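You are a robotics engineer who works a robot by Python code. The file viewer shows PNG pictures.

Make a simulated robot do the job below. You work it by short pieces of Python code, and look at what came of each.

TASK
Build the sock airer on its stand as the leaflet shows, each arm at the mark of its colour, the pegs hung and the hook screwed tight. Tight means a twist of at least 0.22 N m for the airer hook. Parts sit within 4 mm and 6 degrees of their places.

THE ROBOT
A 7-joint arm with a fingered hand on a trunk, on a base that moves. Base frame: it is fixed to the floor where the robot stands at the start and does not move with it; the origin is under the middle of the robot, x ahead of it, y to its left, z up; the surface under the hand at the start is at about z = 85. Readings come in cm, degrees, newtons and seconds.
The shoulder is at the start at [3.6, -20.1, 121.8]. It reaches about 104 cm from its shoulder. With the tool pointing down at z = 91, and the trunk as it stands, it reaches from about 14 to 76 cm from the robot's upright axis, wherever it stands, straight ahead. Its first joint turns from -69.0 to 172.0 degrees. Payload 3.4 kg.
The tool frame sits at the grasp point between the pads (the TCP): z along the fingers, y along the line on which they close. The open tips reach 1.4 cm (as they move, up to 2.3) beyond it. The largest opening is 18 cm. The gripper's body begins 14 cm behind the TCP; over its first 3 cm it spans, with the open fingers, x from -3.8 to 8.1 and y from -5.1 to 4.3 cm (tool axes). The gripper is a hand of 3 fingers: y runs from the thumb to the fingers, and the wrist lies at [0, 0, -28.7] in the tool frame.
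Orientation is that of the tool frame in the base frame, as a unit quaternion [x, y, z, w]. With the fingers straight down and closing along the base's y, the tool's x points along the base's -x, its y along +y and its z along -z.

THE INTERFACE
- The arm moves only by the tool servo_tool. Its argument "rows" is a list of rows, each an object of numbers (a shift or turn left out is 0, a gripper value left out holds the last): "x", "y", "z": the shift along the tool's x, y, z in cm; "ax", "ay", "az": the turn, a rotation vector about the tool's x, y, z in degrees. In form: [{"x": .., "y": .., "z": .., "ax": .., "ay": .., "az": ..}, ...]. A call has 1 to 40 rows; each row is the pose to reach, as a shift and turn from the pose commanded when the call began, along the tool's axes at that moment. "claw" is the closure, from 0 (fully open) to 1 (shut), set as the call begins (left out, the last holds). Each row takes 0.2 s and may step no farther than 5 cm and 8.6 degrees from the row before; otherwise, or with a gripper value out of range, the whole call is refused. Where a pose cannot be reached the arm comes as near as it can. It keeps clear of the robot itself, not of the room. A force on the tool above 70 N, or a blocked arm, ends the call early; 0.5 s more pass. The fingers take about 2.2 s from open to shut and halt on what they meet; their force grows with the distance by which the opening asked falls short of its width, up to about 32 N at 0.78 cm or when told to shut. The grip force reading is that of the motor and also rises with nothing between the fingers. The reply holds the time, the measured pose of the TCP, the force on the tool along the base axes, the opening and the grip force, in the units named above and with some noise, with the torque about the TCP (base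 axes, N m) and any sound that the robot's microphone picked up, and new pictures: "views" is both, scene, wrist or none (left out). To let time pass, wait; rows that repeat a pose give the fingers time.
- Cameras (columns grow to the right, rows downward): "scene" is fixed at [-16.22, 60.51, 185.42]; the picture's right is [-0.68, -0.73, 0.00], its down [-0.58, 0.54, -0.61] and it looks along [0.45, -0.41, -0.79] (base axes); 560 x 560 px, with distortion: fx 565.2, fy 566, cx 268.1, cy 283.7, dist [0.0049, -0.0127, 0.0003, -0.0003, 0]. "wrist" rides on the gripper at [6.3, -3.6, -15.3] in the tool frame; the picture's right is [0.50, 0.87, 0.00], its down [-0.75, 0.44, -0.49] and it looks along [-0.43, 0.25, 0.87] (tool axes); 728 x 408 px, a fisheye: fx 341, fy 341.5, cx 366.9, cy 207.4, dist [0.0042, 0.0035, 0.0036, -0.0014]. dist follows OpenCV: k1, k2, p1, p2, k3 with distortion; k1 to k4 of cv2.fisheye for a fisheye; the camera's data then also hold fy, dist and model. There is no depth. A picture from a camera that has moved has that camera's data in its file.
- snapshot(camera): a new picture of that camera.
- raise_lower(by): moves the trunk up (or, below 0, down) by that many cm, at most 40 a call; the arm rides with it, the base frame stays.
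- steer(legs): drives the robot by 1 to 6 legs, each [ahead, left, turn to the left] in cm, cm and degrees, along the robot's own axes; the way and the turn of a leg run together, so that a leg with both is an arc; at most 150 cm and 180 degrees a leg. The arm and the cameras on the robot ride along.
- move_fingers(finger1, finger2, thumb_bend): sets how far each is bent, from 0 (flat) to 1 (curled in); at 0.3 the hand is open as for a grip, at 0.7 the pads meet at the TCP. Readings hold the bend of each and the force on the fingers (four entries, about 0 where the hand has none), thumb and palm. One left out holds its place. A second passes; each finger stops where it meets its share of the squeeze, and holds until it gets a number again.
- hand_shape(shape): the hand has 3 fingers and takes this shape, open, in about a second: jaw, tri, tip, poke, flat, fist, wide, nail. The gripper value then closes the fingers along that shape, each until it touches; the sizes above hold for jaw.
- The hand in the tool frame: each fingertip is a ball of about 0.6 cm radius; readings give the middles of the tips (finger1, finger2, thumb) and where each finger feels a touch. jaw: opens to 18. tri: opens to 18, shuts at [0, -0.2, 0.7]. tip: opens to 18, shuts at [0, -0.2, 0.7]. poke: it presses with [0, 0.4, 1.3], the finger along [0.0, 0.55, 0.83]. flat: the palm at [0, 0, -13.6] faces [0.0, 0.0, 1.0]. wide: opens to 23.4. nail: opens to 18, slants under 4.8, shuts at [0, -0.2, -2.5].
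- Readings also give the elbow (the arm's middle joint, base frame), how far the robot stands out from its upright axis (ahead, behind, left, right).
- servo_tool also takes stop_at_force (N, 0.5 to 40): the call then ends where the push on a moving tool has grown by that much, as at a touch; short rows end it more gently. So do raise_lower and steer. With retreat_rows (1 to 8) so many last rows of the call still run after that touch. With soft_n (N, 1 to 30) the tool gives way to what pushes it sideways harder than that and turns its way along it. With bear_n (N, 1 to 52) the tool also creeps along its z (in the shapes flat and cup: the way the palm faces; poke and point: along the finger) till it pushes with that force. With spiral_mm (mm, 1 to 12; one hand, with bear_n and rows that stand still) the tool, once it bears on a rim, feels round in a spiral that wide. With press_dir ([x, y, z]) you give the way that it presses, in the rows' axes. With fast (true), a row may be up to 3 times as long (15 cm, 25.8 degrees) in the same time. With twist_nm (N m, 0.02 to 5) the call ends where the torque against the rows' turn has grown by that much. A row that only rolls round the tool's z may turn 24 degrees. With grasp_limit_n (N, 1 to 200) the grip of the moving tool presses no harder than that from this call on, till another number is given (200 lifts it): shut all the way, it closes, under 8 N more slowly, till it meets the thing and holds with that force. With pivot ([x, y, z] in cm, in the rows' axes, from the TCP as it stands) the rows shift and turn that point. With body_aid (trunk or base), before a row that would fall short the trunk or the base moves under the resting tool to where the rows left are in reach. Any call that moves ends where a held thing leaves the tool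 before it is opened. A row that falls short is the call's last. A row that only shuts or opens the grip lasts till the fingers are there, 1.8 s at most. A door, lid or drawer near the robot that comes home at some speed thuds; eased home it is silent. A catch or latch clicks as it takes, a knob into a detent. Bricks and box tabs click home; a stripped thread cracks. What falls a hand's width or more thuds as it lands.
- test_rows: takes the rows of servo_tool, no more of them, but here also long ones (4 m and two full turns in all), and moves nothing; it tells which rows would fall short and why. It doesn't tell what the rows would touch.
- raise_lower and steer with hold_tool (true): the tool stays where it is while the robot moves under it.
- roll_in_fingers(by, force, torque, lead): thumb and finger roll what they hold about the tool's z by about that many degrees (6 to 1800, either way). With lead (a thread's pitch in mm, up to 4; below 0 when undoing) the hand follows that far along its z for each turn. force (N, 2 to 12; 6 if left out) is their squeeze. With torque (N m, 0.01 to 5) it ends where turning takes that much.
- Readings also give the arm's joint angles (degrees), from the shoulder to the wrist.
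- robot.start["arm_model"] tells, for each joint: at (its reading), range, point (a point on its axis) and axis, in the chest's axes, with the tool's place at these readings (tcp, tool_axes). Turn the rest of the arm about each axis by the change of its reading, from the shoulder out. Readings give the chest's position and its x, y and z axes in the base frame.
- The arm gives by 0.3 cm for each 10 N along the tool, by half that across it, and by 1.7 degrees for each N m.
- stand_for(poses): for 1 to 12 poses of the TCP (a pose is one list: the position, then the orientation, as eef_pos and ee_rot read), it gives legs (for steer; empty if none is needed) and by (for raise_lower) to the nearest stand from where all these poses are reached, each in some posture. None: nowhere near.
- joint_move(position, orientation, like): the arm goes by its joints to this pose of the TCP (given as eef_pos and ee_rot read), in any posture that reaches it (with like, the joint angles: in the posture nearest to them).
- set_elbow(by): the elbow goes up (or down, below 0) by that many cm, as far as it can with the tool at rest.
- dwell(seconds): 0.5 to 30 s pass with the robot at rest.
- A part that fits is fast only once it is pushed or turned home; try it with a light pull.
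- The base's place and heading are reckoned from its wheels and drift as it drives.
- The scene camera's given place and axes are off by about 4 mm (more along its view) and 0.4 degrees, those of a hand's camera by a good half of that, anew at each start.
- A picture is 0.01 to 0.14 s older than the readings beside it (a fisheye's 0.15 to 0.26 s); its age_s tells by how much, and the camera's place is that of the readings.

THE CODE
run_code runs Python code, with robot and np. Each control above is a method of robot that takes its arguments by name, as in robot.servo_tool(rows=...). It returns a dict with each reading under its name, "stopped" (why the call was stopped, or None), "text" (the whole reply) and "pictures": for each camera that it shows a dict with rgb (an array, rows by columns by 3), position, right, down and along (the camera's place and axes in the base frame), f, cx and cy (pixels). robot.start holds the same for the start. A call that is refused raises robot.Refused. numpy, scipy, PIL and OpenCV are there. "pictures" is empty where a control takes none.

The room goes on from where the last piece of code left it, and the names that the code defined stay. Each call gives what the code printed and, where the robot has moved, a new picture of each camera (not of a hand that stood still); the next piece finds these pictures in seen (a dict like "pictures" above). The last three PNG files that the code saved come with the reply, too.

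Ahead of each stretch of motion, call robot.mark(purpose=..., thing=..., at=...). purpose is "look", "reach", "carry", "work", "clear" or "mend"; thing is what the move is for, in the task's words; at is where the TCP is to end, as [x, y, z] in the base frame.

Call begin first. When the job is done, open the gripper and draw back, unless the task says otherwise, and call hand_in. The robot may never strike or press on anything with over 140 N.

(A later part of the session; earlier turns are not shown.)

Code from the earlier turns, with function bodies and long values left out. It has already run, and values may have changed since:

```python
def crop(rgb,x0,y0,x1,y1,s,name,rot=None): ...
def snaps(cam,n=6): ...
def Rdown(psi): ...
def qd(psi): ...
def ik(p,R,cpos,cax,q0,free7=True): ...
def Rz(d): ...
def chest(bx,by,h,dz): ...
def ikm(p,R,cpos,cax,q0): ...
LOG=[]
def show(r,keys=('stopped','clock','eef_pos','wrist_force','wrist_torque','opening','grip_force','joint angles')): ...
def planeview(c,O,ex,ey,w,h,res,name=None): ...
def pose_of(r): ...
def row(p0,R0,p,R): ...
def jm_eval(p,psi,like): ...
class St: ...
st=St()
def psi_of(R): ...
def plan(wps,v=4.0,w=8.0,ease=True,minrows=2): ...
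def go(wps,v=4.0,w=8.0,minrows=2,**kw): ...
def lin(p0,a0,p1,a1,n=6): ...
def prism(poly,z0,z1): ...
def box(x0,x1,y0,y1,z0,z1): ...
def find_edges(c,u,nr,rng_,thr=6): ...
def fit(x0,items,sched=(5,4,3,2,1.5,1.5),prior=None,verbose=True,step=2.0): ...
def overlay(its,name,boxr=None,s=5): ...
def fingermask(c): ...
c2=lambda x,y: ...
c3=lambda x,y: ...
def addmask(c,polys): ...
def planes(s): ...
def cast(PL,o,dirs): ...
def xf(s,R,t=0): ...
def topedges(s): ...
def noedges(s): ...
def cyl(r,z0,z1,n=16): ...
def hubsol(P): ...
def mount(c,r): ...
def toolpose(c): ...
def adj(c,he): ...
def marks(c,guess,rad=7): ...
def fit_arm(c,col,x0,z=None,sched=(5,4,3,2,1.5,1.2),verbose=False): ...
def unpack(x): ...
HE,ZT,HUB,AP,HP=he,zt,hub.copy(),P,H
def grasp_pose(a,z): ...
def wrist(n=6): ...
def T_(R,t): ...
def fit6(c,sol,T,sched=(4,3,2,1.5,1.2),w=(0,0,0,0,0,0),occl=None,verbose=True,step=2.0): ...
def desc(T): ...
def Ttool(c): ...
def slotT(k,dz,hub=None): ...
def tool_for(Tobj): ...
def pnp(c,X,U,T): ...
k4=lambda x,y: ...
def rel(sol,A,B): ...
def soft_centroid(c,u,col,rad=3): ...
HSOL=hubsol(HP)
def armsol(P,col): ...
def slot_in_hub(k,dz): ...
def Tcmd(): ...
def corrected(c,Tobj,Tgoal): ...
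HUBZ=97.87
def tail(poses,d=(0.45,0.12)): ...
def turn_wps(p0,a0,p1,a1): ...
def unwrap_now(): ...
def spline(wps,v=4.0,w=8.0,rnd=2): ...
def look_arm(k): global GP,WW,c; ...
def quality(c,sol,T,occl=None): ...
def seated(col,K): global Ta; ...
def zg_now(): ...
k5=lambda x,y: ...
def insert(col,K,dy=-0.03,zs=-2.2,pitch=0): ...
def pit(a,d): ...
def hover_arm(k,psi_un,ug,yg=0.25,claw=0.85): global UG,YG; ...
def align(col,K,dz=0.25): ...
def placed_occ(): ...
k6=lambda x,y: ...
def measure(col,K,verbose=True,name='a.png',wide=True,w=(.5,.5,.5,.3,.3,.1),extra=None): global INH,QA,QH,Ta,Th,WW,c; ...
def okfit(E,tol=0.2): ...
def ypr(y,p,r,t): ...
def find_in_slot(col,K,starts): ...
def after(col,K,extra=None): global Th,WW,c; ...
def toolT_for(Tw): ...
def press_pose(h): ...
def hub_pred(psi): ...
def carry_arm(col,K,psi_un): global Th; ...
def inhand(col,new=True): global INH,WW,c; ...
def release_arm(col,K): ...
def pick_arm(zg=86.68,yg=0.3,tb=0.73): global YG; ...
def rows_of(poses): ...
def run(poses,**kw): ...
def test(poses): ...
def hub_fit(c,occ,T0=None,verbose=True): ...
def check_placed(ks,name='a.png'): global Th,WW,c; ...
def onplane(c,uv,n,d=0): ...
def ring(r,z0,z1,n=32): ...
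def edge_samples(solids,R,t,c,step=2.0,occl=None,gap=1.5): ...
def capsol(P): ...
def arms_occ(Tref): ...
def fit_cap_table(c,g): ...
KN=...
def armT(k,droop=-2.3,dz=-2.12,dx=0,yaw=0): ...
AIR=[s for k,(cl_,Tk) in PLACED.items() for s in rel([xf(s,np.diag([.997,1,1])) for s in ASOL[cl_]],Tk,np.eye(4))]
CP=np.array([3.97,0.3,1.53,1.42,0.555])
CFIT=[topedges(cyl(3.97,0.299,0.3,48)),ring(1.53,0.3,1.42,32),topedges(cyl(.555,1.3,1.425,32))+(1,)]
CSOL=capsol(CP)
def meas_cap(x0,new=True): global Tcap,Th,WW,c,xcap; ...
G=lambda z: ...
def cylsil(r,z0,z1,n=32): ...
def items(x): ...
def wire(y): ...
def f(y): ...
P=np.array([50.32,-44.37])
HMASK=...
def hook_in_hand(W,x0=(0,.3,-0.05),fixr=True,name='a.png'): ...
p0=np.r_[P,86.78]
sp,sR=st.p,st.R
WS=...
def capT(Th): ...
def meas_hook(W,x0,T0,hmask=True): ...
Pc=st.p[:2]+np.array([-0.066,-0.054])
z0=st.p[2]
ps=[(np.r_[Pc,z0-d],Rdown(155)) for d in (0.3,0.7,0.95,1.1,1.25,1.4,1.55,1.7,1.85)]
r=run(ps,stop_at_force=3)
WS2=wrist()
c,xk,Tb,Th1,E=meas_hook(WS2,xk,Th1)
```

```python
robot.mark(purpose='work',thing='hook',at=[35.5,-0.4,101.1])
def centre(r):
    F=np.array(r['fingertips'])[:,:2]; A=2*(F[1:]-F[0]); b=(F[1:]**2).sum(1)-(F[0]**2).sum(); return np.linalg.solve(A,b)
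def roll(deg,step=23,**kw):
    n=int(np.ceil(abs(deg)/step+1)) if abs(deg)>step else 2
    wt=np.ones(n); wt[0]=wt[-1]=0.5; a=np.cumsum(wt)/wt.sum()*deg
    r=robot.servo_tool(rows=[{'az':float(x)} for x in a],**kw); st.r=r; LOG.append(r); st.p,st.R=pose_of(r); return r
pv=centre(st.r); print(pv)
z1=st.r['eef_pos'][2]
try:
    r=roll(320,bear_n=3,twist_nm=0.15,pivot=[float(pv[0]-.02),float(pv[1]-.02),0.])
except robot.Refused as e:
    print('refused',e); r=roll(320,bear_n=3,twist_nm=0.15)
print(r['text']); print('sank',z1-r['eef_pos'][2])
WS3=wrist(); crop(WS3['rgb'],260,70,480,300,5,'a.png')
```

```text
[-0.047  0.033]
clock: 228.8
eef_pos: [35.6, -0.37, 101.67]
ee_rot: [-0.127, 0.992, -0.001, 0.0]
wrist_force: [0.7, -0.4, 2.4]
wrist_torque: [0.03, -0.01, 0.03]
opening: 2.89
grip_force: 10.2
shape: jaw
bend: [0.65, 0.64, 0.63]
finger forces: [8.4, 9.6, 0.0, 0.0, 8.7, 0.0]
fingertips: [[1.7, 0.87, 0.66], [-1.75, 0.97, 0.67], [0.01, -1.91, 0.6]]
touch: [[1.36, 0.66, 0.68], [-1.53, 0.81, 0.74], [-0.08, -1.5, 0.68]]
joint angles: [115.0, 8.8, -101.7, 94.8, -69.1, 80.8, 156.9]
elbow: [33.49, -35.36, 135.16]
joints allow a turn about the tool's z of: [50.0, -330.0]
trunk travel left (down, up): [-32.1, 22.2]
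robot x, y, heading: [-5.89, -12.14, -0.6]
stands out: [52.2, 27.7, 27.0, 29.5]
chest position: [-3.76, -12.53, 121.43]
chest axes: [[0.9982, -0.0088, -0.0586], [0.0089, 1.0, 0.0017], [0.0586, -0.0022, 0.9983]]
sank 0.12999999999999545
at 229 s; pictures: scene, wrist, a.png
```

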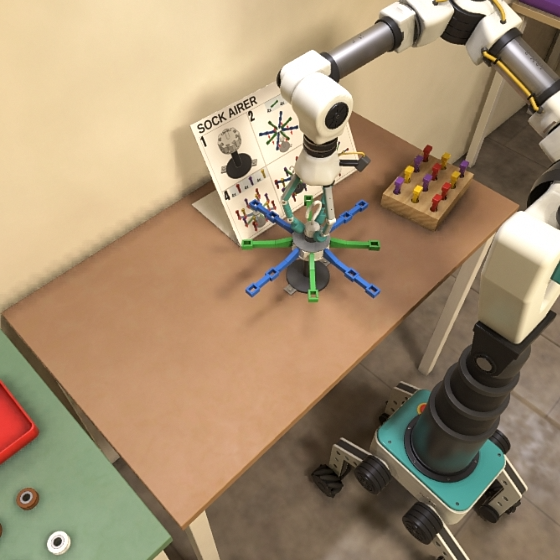

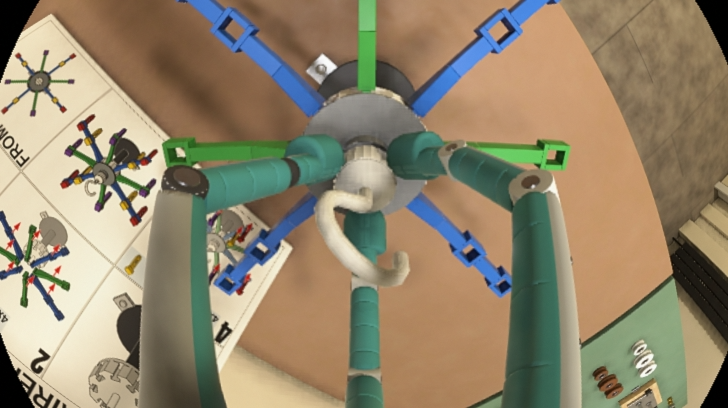

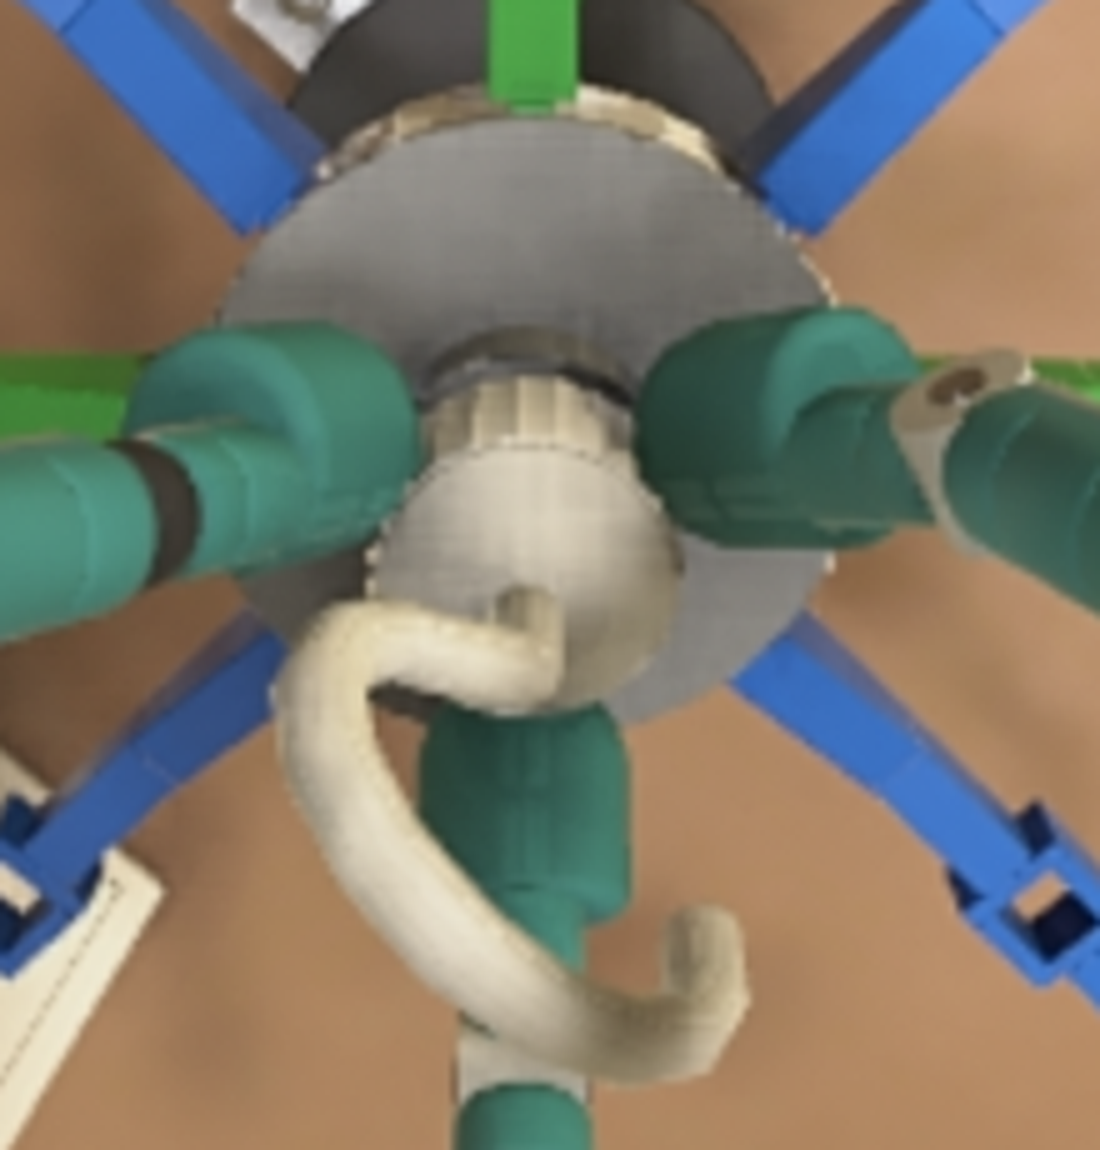

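```python
c,xk,Tb,Th1,E=meas_hook(WS3,xk,Th1)
S10,_=snaps('scene',6); crop(S10['rgb'],280,190,345,265,14,'a.png')
```

```text
n 87 med|e| 0.18 inl 0.86
hook in hand [-0.1    0.193 -0.045 -1.564  0.12 ]
airer pos [35.758 -0.242 97.737] yaw -1.02 pitch 0.43 roll -0.21 q 0.8379186602870813
hook bottom in hub frame pos [-0.035  0.003  2.01 ] yaw -164.23 pitch 2.03 roll 0.19
at 229 s; pictures: b.png, c.png, a.png
```

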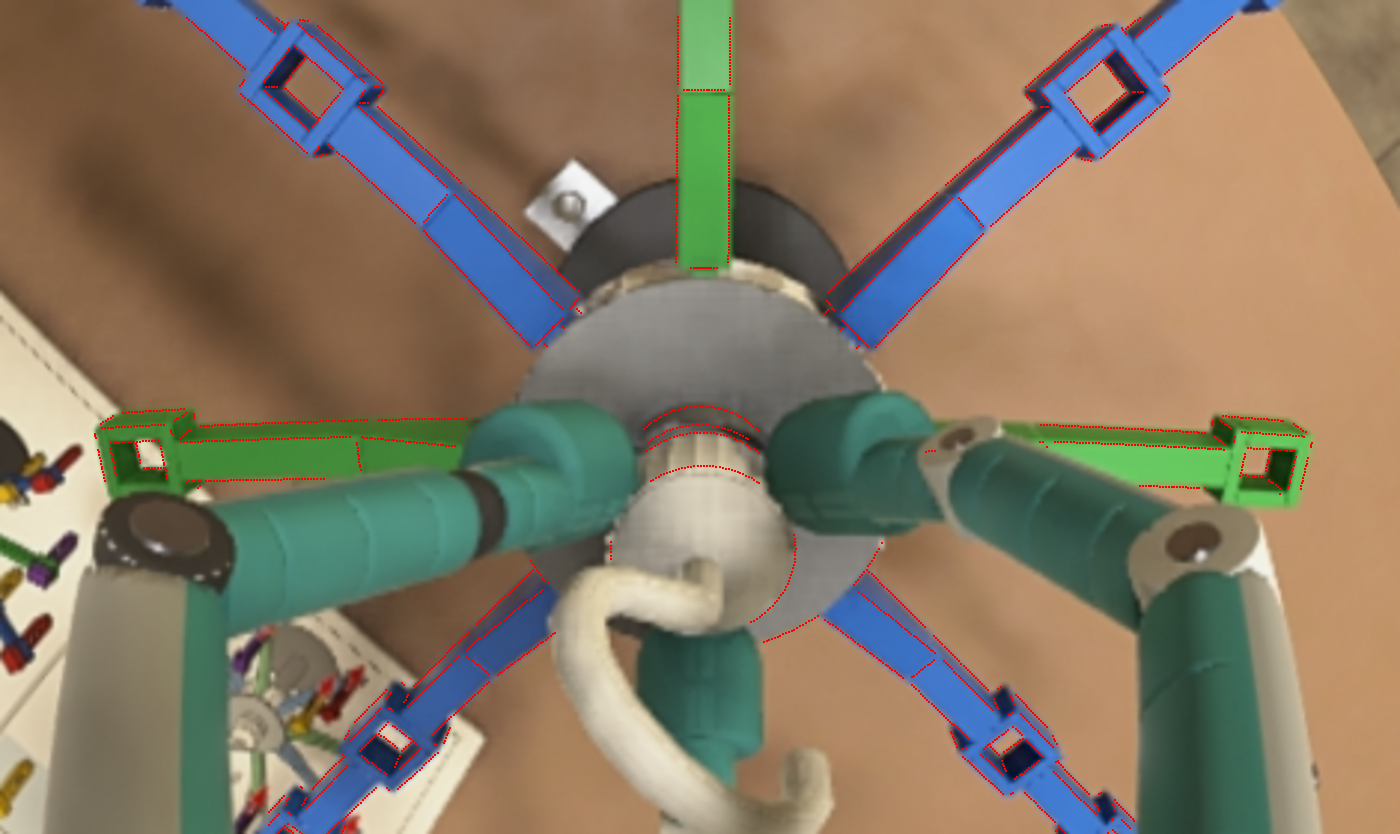

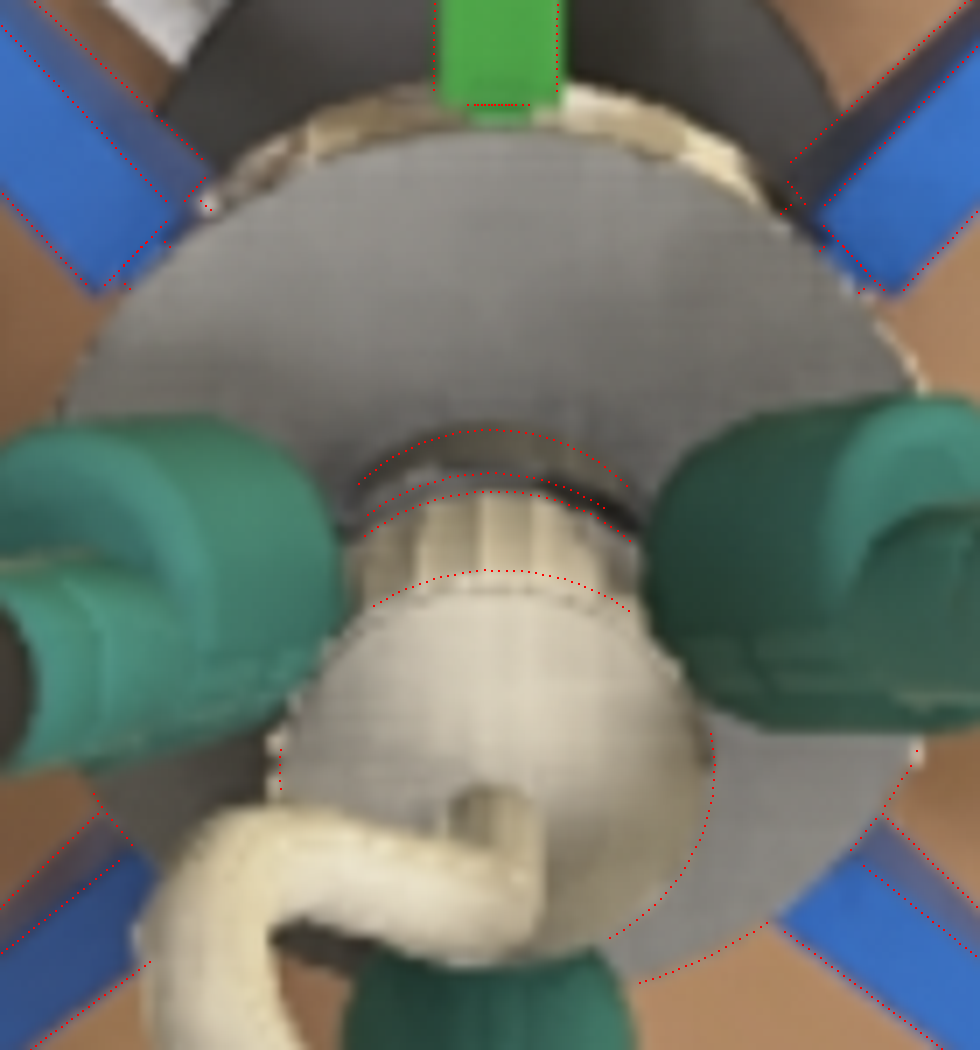

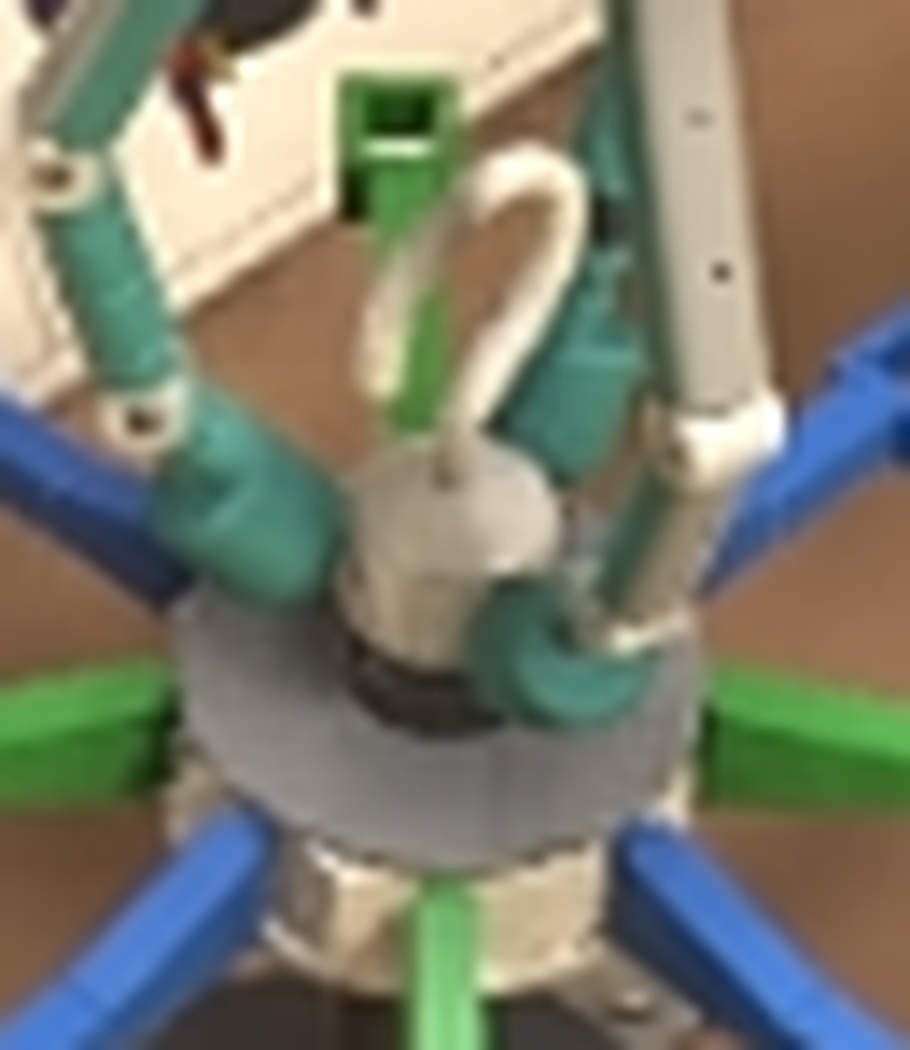

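```python
def strokes(n):
    n=int(n); wt=np.ones(n); wt[0]=wt[-1]=0.5; return np.cumsum(wt)/wt.sum()
def wind_back(deg,pv):
    a=strokes(np.ceil(deg/23.5+1))*(-deg)
    r=robot.servo_tool(rows=[{}]+[{'az':float(x)} for x in a],claw=0.775,pivot=[float(pv[0]),float(pv[1]),0.]); st.r=r; LOG.append(r); st.p,st.R=pose_of(r); return r
def turn_on(deg,pv,tw=0.1,grip=9,step=23):
    a=strokes(np.ceil(deg/step+1))*deg
    r=robot.servo_tool(rows=[{}]+[{'az':float(x)} for x in a],claw=1.0,grasp_limit_n=grip,bear_n=2.5,twist_nm=tw,pivot=[float(pv[0]),float(pv[1]),0.]); st.r=r; LOG.append(r); st.p,st.R=pose_of(r); return r
pv=np.array([-0.04,0.0])
r=wind_back(320,pv); show(r); print(r['finger forces'])
Wb=wrist(3); crop(Wb['rgb'],260,70,480,300,4,'a.png')
if not r['stopped']:
    r=turn_on(320,pv); print(r['text'])
    WS4=wrist(); crop(WS4['rgb'],260,70,480,300,4,'b.png')
```

```text
{'stopped': None, 'clock': 233.5, 'eef_pos': [35.54, -0.42, 101.54], 'wrist_force': [0.0, -0.7, 0.4], 'wrist_torque': [0.02, 0.01, 0.01], 'opening': 3.98, 'grip_force': 0.1, 'joint angles': [99.0, 8.9, -82.8, 94.3, -83.9, 97.6, -159.0]} psi 154.59 tiltz [-0.09  0.14]
[0.0, 0.1, 0.1, 0.0, 0.0, 0.0]
clock: 238.9
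eef_pos: [35.67, -0.51, 101.38]
ee_rot: [-0.125, 0.992, -0.003, 0.002]
wrist_force: [0.1, -3.1, 1.1]
wrist_torque: [-0.02, -0.01, 0.07]
opening: 2.81
grip_force: 9.4
shape: jaw
bend: [0.64, 0.63, 0.64]
finger forces: [8.5, 8.3, 0.0, 0.1, 8.3, 0.0]
fingertips: [[1.73, 0.94, 0.69], [-1.89, 0.96, 0.64], [-0.05, -1.87, 0.72]]
touch: [[1.29, 0.8, 0.64], [-1.44, 0.86, 0.7], [-0.09, -1.4, 0.73]]
joint angles: [111.2, 9.2, -97.0, 94.7, -73.2, 85.0, 158.8]
elbow: [34.14, -35.77, 132.6]
joints allow a turn about the tool's z of: [50.0, -330.0]
trunk travel left (down, up): [-32.1, 22.2]
robot x, y, heading: [-5.89, -12.14, -0.6]
stands out: [52.0, 27.6, 27.0, 29.5]
chest position: [-3.75, -12.59, 121.22]
chest axes: [[0.9981, -0.0088, -0.0608], [0.0089, 1.0, 0.0024], [0.0608, -0.003, 0.9981]]
at 239 s; pictures: scene, wrist, a.png, b.png
```

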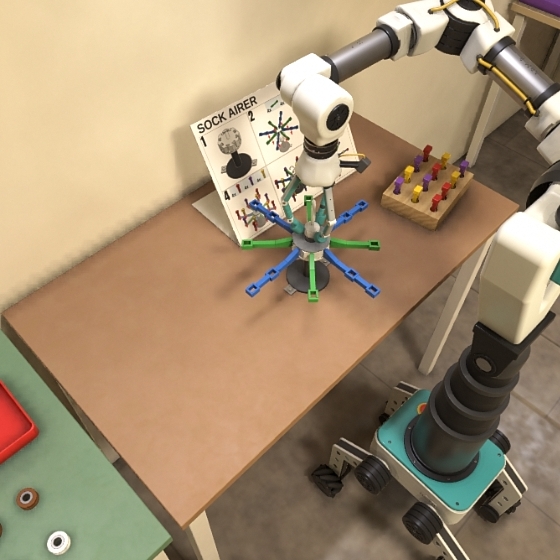

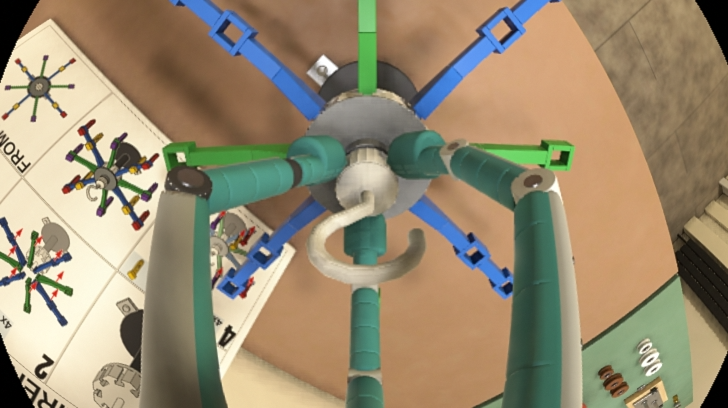

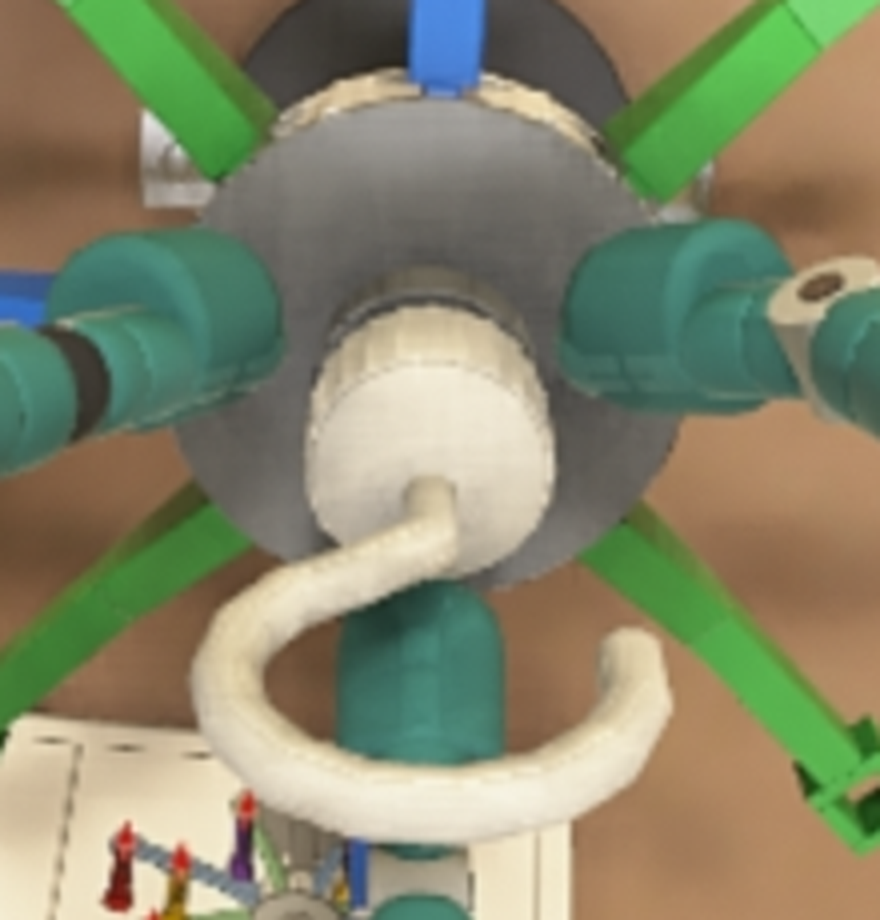

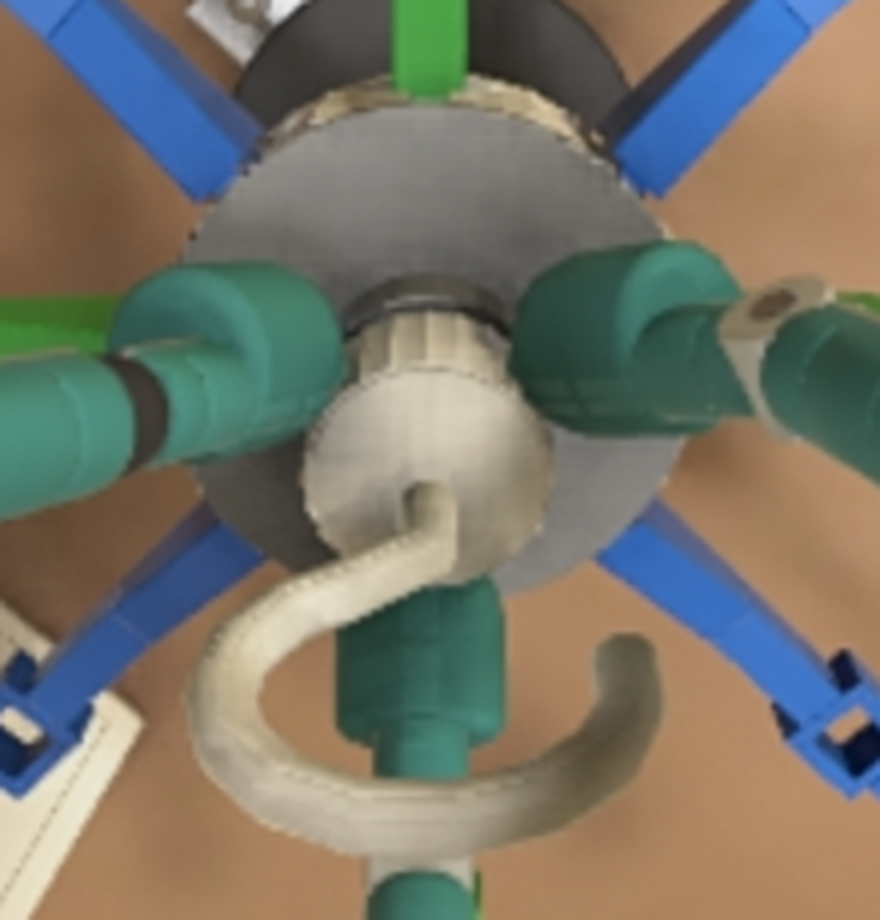

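```python
def gapfit(W,T0):
    addmask(W,KN); addmask(W,[[(300,200),(430,200),(430,300),(300,300)]]); c=adj(W,HE)
    T=fit6(c,AIR,T0,occl=CSOL+HSOL,sched=(5,4,3,2,1.5,1.2),w=(0,0,0,1,1,0),verbose=False); q=quality(c,AIR,T,CSOL+HSOL)
    def items(x): return [([ring(1.55,x[2],x[2]+1.8)],T[:3,:3],T[:3,3]+[x[0],x[1],0],c)]
    z=(np.linalg.inv(T)@Ttool(c))[2,3]-1.8
    x=fit([0,0,z],items,sched=(2,1.5,1.2),step=1.0,prior=lambda x:[x[0]*100,x[1]*100],verbose=False)
    print('airer',desc(T),'q %.2f'%q,'hook bottom',x.round(2),'tool in hub',(np.linalg.inv(T)@Ttool(c))[:3,3].round(2)); return T,x
gapfit(WS2,Th1); gapfit(WS3,Th1); gapfit(Wb,Th1); gapfit(WS4,Th1)
r=wind_back(320,pv); show(r)
Wb2=wrist(4); gapfit(Wb2,Th1); crop(Wb2['rgb'],260,70,480,300,4,'a.png')
if not r['stopped']:
    r=turn_on(320,pv,tw=0.13); print(r['text'])
    WS5=wrist(); crop(WS5['rgb'],260,70,480,300,4,'b.png'); gapfit(WS5,Th1)
```

```text
airer pos [35.764 -0.321 97.869] yaw 0.79 pitch 0.12 roll 0.04 q 0.90 hook bottom [-0.   -0.02  2.22] tool in hub [-0.22 -0.16  3.96]
airer pos [35.758 -0.241 97.738] yaw -1.02 pitch 0.42 roll -0.21 q 0.85 hook bottom [-0.    0.    1.92] tool in hub [-0.14 -0.22  3.76]
airer pos [35.775 -0.462 97.852] yaw 0.31 pitch 0.29 roll 0.66 q 0.34 hook bottom [0.   0.02 1.67] tool in hub [-0.21 -0.03  3.65]
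airer pos [35.869 -0.139 97.863] yaw -0.32 pitch 0.61 roll -0.16 q 0.82 hook bottom [-0.    0.    1.77] tool in hub [-0.15 -0.35  3.44]
{'stopped': None, 'clock': 244.1, 'eef_pos': [35.55, -0.43, 101.07], 'wrist_force': [0.3, 0.9, 0.5], 'wrist_torque': [0.0, 0.01, 0.01], 'opening': 4.21, 'grip_force': 0.0, 'joint angles': [97.5, 8.6, -81.6, 94.4, -85.6, 98.9, -158.8]} psi 154.71 tiltz [ 0.31 -0.19]
airer pos [35.852 -0.259 97.647] yaw 0.87 pitch 0.07 roll 0.07 q 0.90 hook bottom [-0.   -0.02  1.91] tool in hub [-0.21 -0.16  3.39]
clock: 249.5
eef_pos: [35.6, -0.46, 100.92]
ee_rot: [-0.127, 0.992, -0.002, 0.004]
wrist_force: [2.2, 0.0, 2.4]
wrist_torque: [0.01, -0.05, 0.03]
opening: 2.92
grip_force: 9.2
shape: jaw
bend: [0.64, 0.64, 0.64]
finger forces: [7.6, 8.5, 0.0, 0.0, 7.9, 0.0]
fingertips: [[1.59, 0.98, 0.6], [-1.75, 1.03, 0.56], [0.03, -1.78, 0.73]]
touch: [[1.32, 0.81, 0.61], [-1.46, 0.79, 0.57], [-0.03, -1.43, 0.67]]
joint angles: [106.8, 9.4, -92.6, 94.9, -77.4, 88.8, 160.0]
elbow: [35.38, -36.03, 129.95]
joints allow a turn about the tool's z of: [10.0, -330.0]
trunk travel left (down, up): [-32.1, 22.2]
robot x, y, heading: [-5.89, -12.14, -0.6]
stands out: [52.1, 27.7, 27.0, 29.2]
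chest position: [-3.74, -12.53, 121.26]
chest axes: [[0.9981, -0.0088, -0.0605], [0.009, 1.0, 0.0016], [0.0605, -0.0021, 0.9982]]
airer pos [35.678 -0.364 97.794] yaw -0.41 pitch 0.56 roll -0.21 q 0.83 hook bottom [-0.   -0.03  1.49] tool in hub [-0.1  -0.29  3.06]
at 250 s; pictures: scene, wrist, a.png, b.png
```

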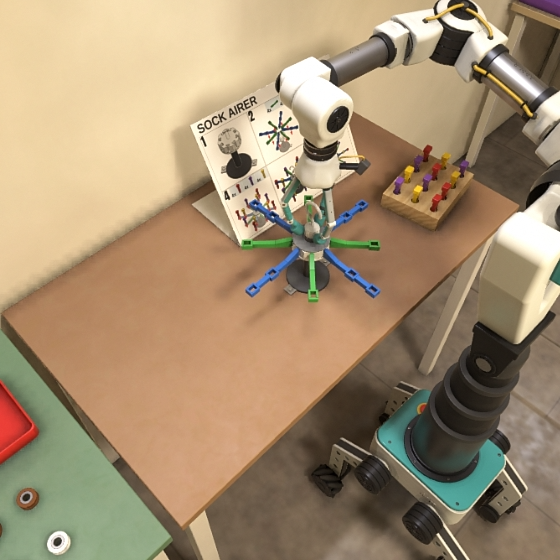

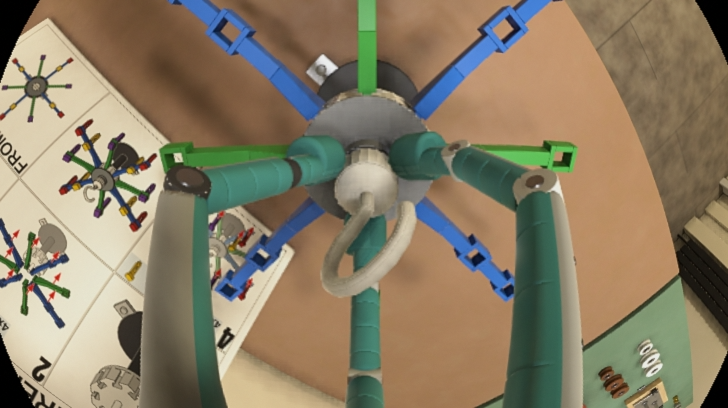

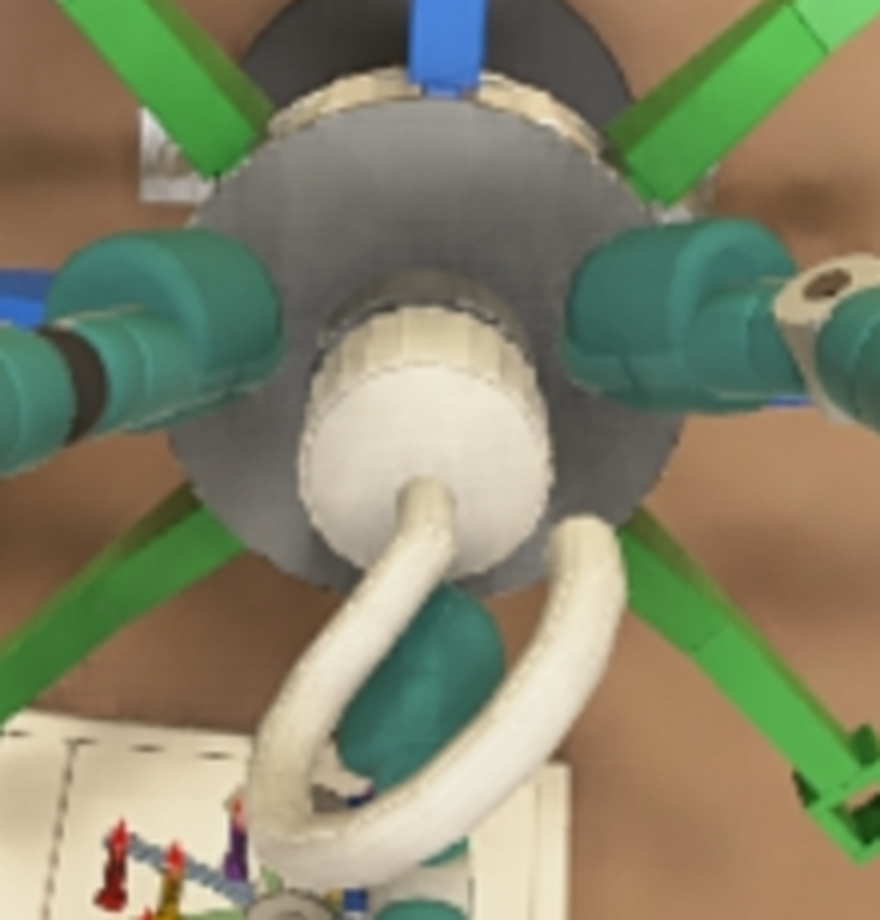

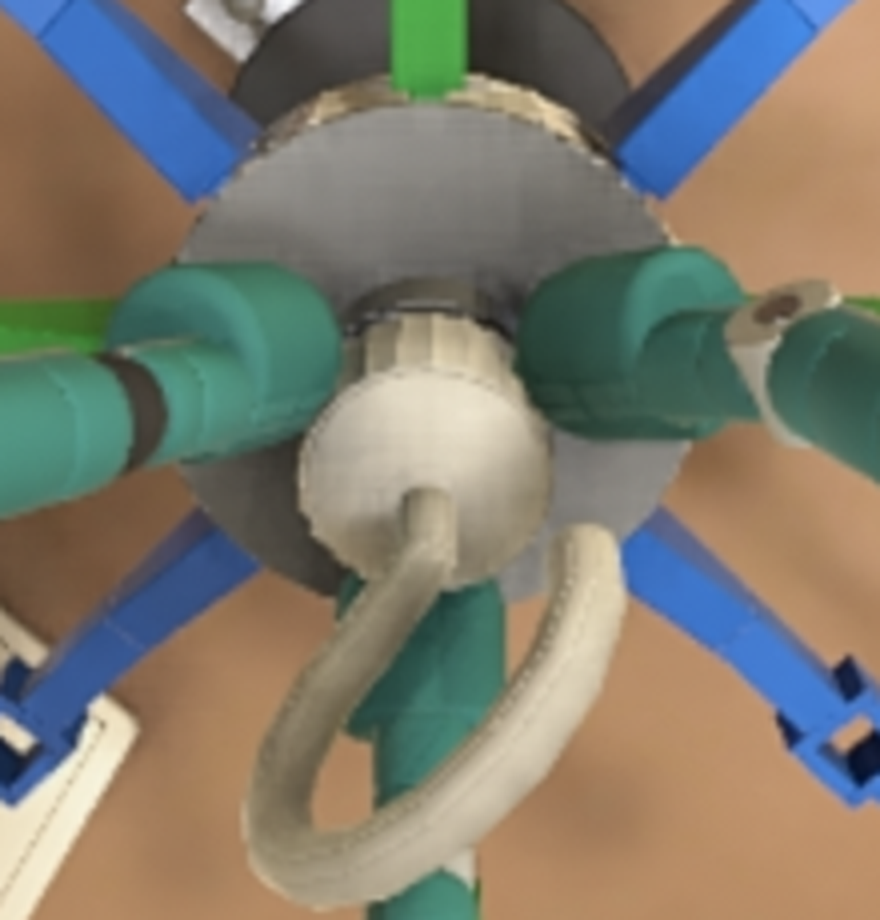

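```python
def wind_back(deg,pv,up=0.0):
    a=strokes(np.ceil((deg-8)/23.5+1))*(-(deg-8))-8
    r=robot.servo_tool(rows=[{}]+[{'az':float(x),'z':-up} for x in np.r_[-8,a]],claw=0.775,pivot=[float(pv[0]),float(pv[1]),0.]); st.r=r; LOG.append(r); st.p,st.R=pose_of(r); return r
r=wind_back(320,pv,0.45); show(r)
Wb3=wrist(4); gapfit(Wb3,Th1); crop(Wb3['rgb'],260,70,480,300,4,'a.png')
if not r['stopped']:
    r=turn_on(320,pv,tw=0.13); print(r['text'])
    WS6=wrist(); crop(WS6['rgb'],260,70,480,300,4,'b.png'); gapfit(WS6,Th1)
```

```text
{'stopped': None, 'clock': 254.3, 'eef_pos': [35.54, -0.43, 101.23], 'wrist_force': [0.3, -0.4, 0.5], 'wrist_torque': [-0.03, -0.02, 0.01], 'opening': 4.18, 'grip_force': 0.0, 'joint angles': [95.9, 8.7, -80.4, 94.5, -86.6, 99.7, -158.9]} psi 154.71 tiltz [ 0.11 -0.03]
airer pos [35.709 -0.366 97.905] yaw 0.96 pitch 0.31 roll 0.83 q 0.36 hook bottom [-0.    0.02  1.84] tool in hub [-0.22 -0.1   3.47]
clock: 259.7
eef_pos: [35.58, -0.51, 101.12]
ee_rot: [-0.127, 0.992, -0.002, 0.003]
wrist_force: [1.1, 0.2, 3.5]
wrist_torque: [0.02, 0.0, 0.02]
opening: 2.81
grip_force: 8.6
shape: jaw
bend: [0.65, 0.64, 0.64]
finger forces: [7.2, 7.8, 0.0, 0.0, 9.3, 0.0]
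fingertips: [[1.73, 0.87, 0.62], [-1.93, 1.06, 0.7], [-0.03, -1.72, 0.67]]
touch: [[1.22, 0.72, 0.65], [-1.6, 0.78, 0.66], [-0.07, -1.48, 0.61]]
joint angles: [103.1, 9.4, -89.1, 94.7, -80.5, 91.9, 160.4]
elbow: [35.31, -35.62, 128.72]
joints allow a turn about the tool's z of: [10.0, -330.0]
trunk travel left (down, up): [-32.1, 22.2]
robot x, y, heading: [-5.89, -12.14, -0.6]
stands out: [52.1, 27.7, 27.0, 29.0]
chest position: [-3.81, -12.61, 121.73]
chest axes: [[0.9983, -0.0088, -0.0569], [0.0089, 1.0, 0.0017], [0.0568, -0.0022, 0.9984]]
airer pos [35.74  -0.256 97.849] yaw 0.01 pitch 0.50 roll -0.19 q 0.83 hook bottom [-0.   -0.01  1.55] tool in hub [-0.13 -0.32  3.26]
at 260 s; pictures: scene, wrist, a.png, b.png
```

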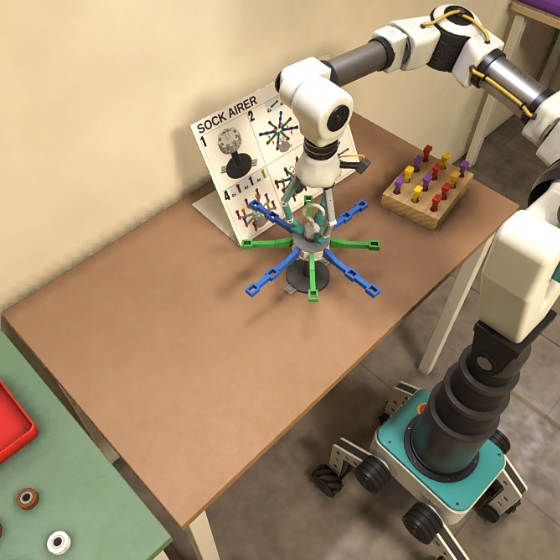

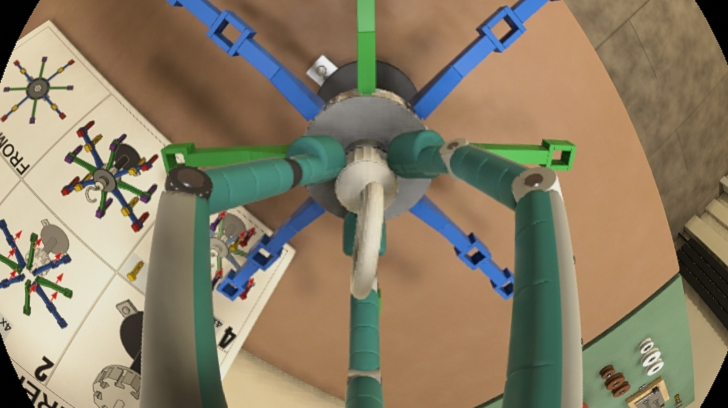

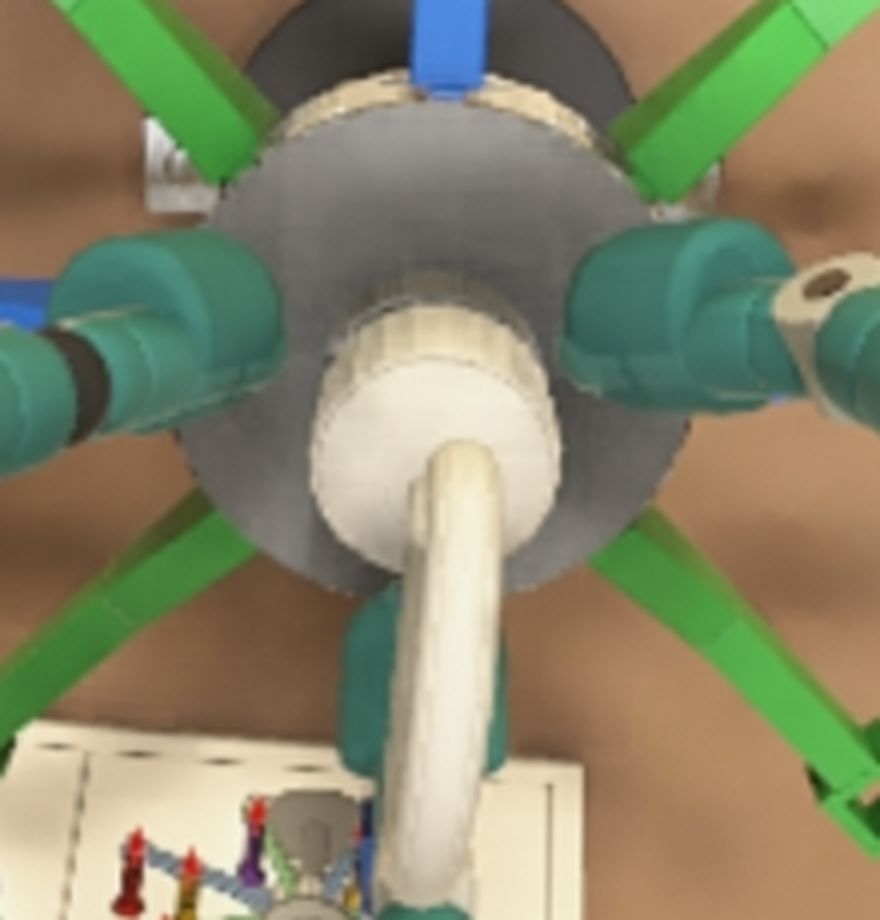

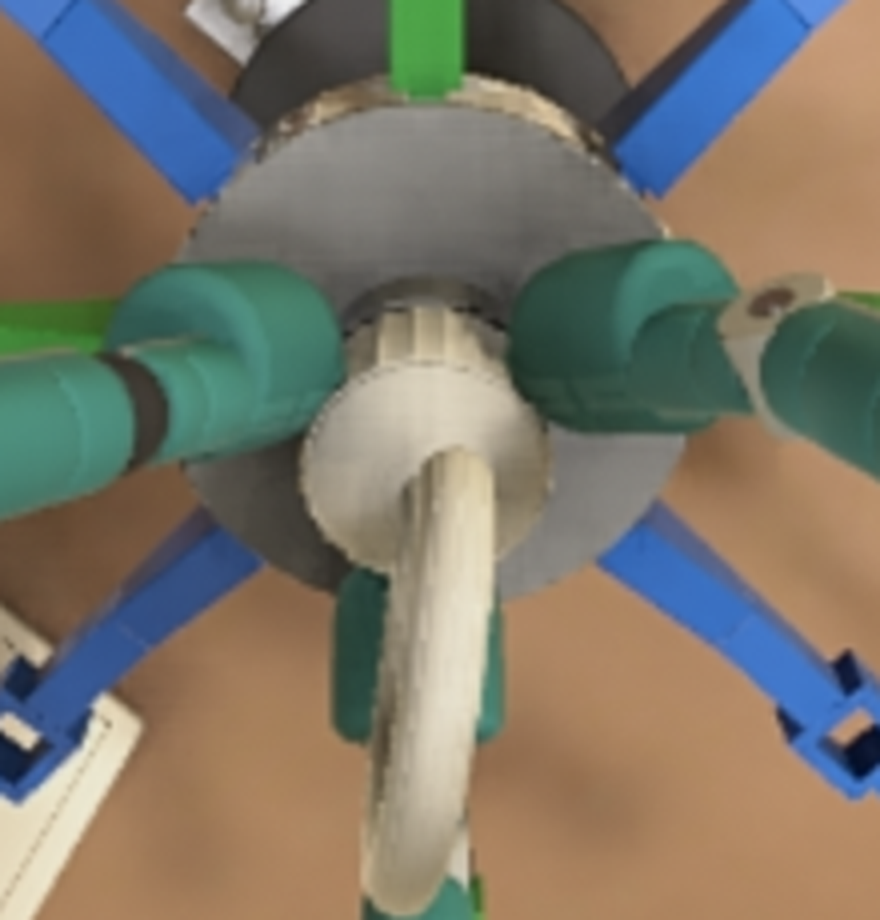

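```python
r=wind_back(320,pv,0.15); show(r)
Wb4=wrist(4); crop(Wb4['rgb'],260,70,480,300,4,'a.png')
if not r['stopped']:
    r=turn_on(320,pv,tw=0.13,step=17); print(r['text'])
    WS7=wrist(); crop(WS7['rgb'],260,70,480,300,4,'b.png')
```

```text
{'stopped': None, 'clock': 264.6, 'eef_pos': [35.57, -0.37, 101.27], 'wrist_force': [0.3, 0.8, 0.6], 'wrist_torque': [0.05, 0.01, 0.0], 'opening': 4.08, 'grip_force': 0.0, 'joint angles': [95.1, 8.4, -79.7, 94.5, -87.6, 100.3, -158.9]} psi 154.82 tiltz [0.25 0.06]
clock: 269.5
eef_pos: [35.66, -0.52, 100.97]
ee_rot: [0.848, -0.529, 0.0, -0.002]
wrist_force: [0.7, -0.7, 0.8]
wrist_torque: [-0.01, 0.04, 0.19]
opening: 2.92
grip_force: 8.6
shape: jaw
bend: [0.65, 0.64, 0.63]
finger forces: [7.0, 8.6, 0.0, 0.0, 8.5, 0.0]
fingertips: [[1.65, 0.78, 0.66], [-1.62, 1.05, 0.77], [-0.02, -1.97, 0.59]]
touch: [[1.38, 0.69, 0.72], [-1.38, 0.86, 0.67], [0.0, -1.62, 0.66]]
joint angles: [98.1, 9.2, -83.5, 94.4, -84.6, 96.8, 59.2]
elbow: [35.91, -35.53, 125.73]
joints allow a turn about the tool's z of: [110.0, -230.0]
trunk travel left (down, up): [-32.3, 21.9]
robot x, y, heading: [-5.89, -12.14, -0.6]
stands out: [52.3, 27.7, 27.0, 29.4]
chest position: [-3.8, -12.62, 121.73]
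chest axes: [[0.9983, -0.0089, -0.0569], [0.009, 1.0, 0.0017], [0.0569, -0.0022, 0.9984]]
stopped in row 16: the torque grew by the amount asked; the commanded pose is now the measured one
at 270 s; pictures: scene, wrist, a.png, b.png
```

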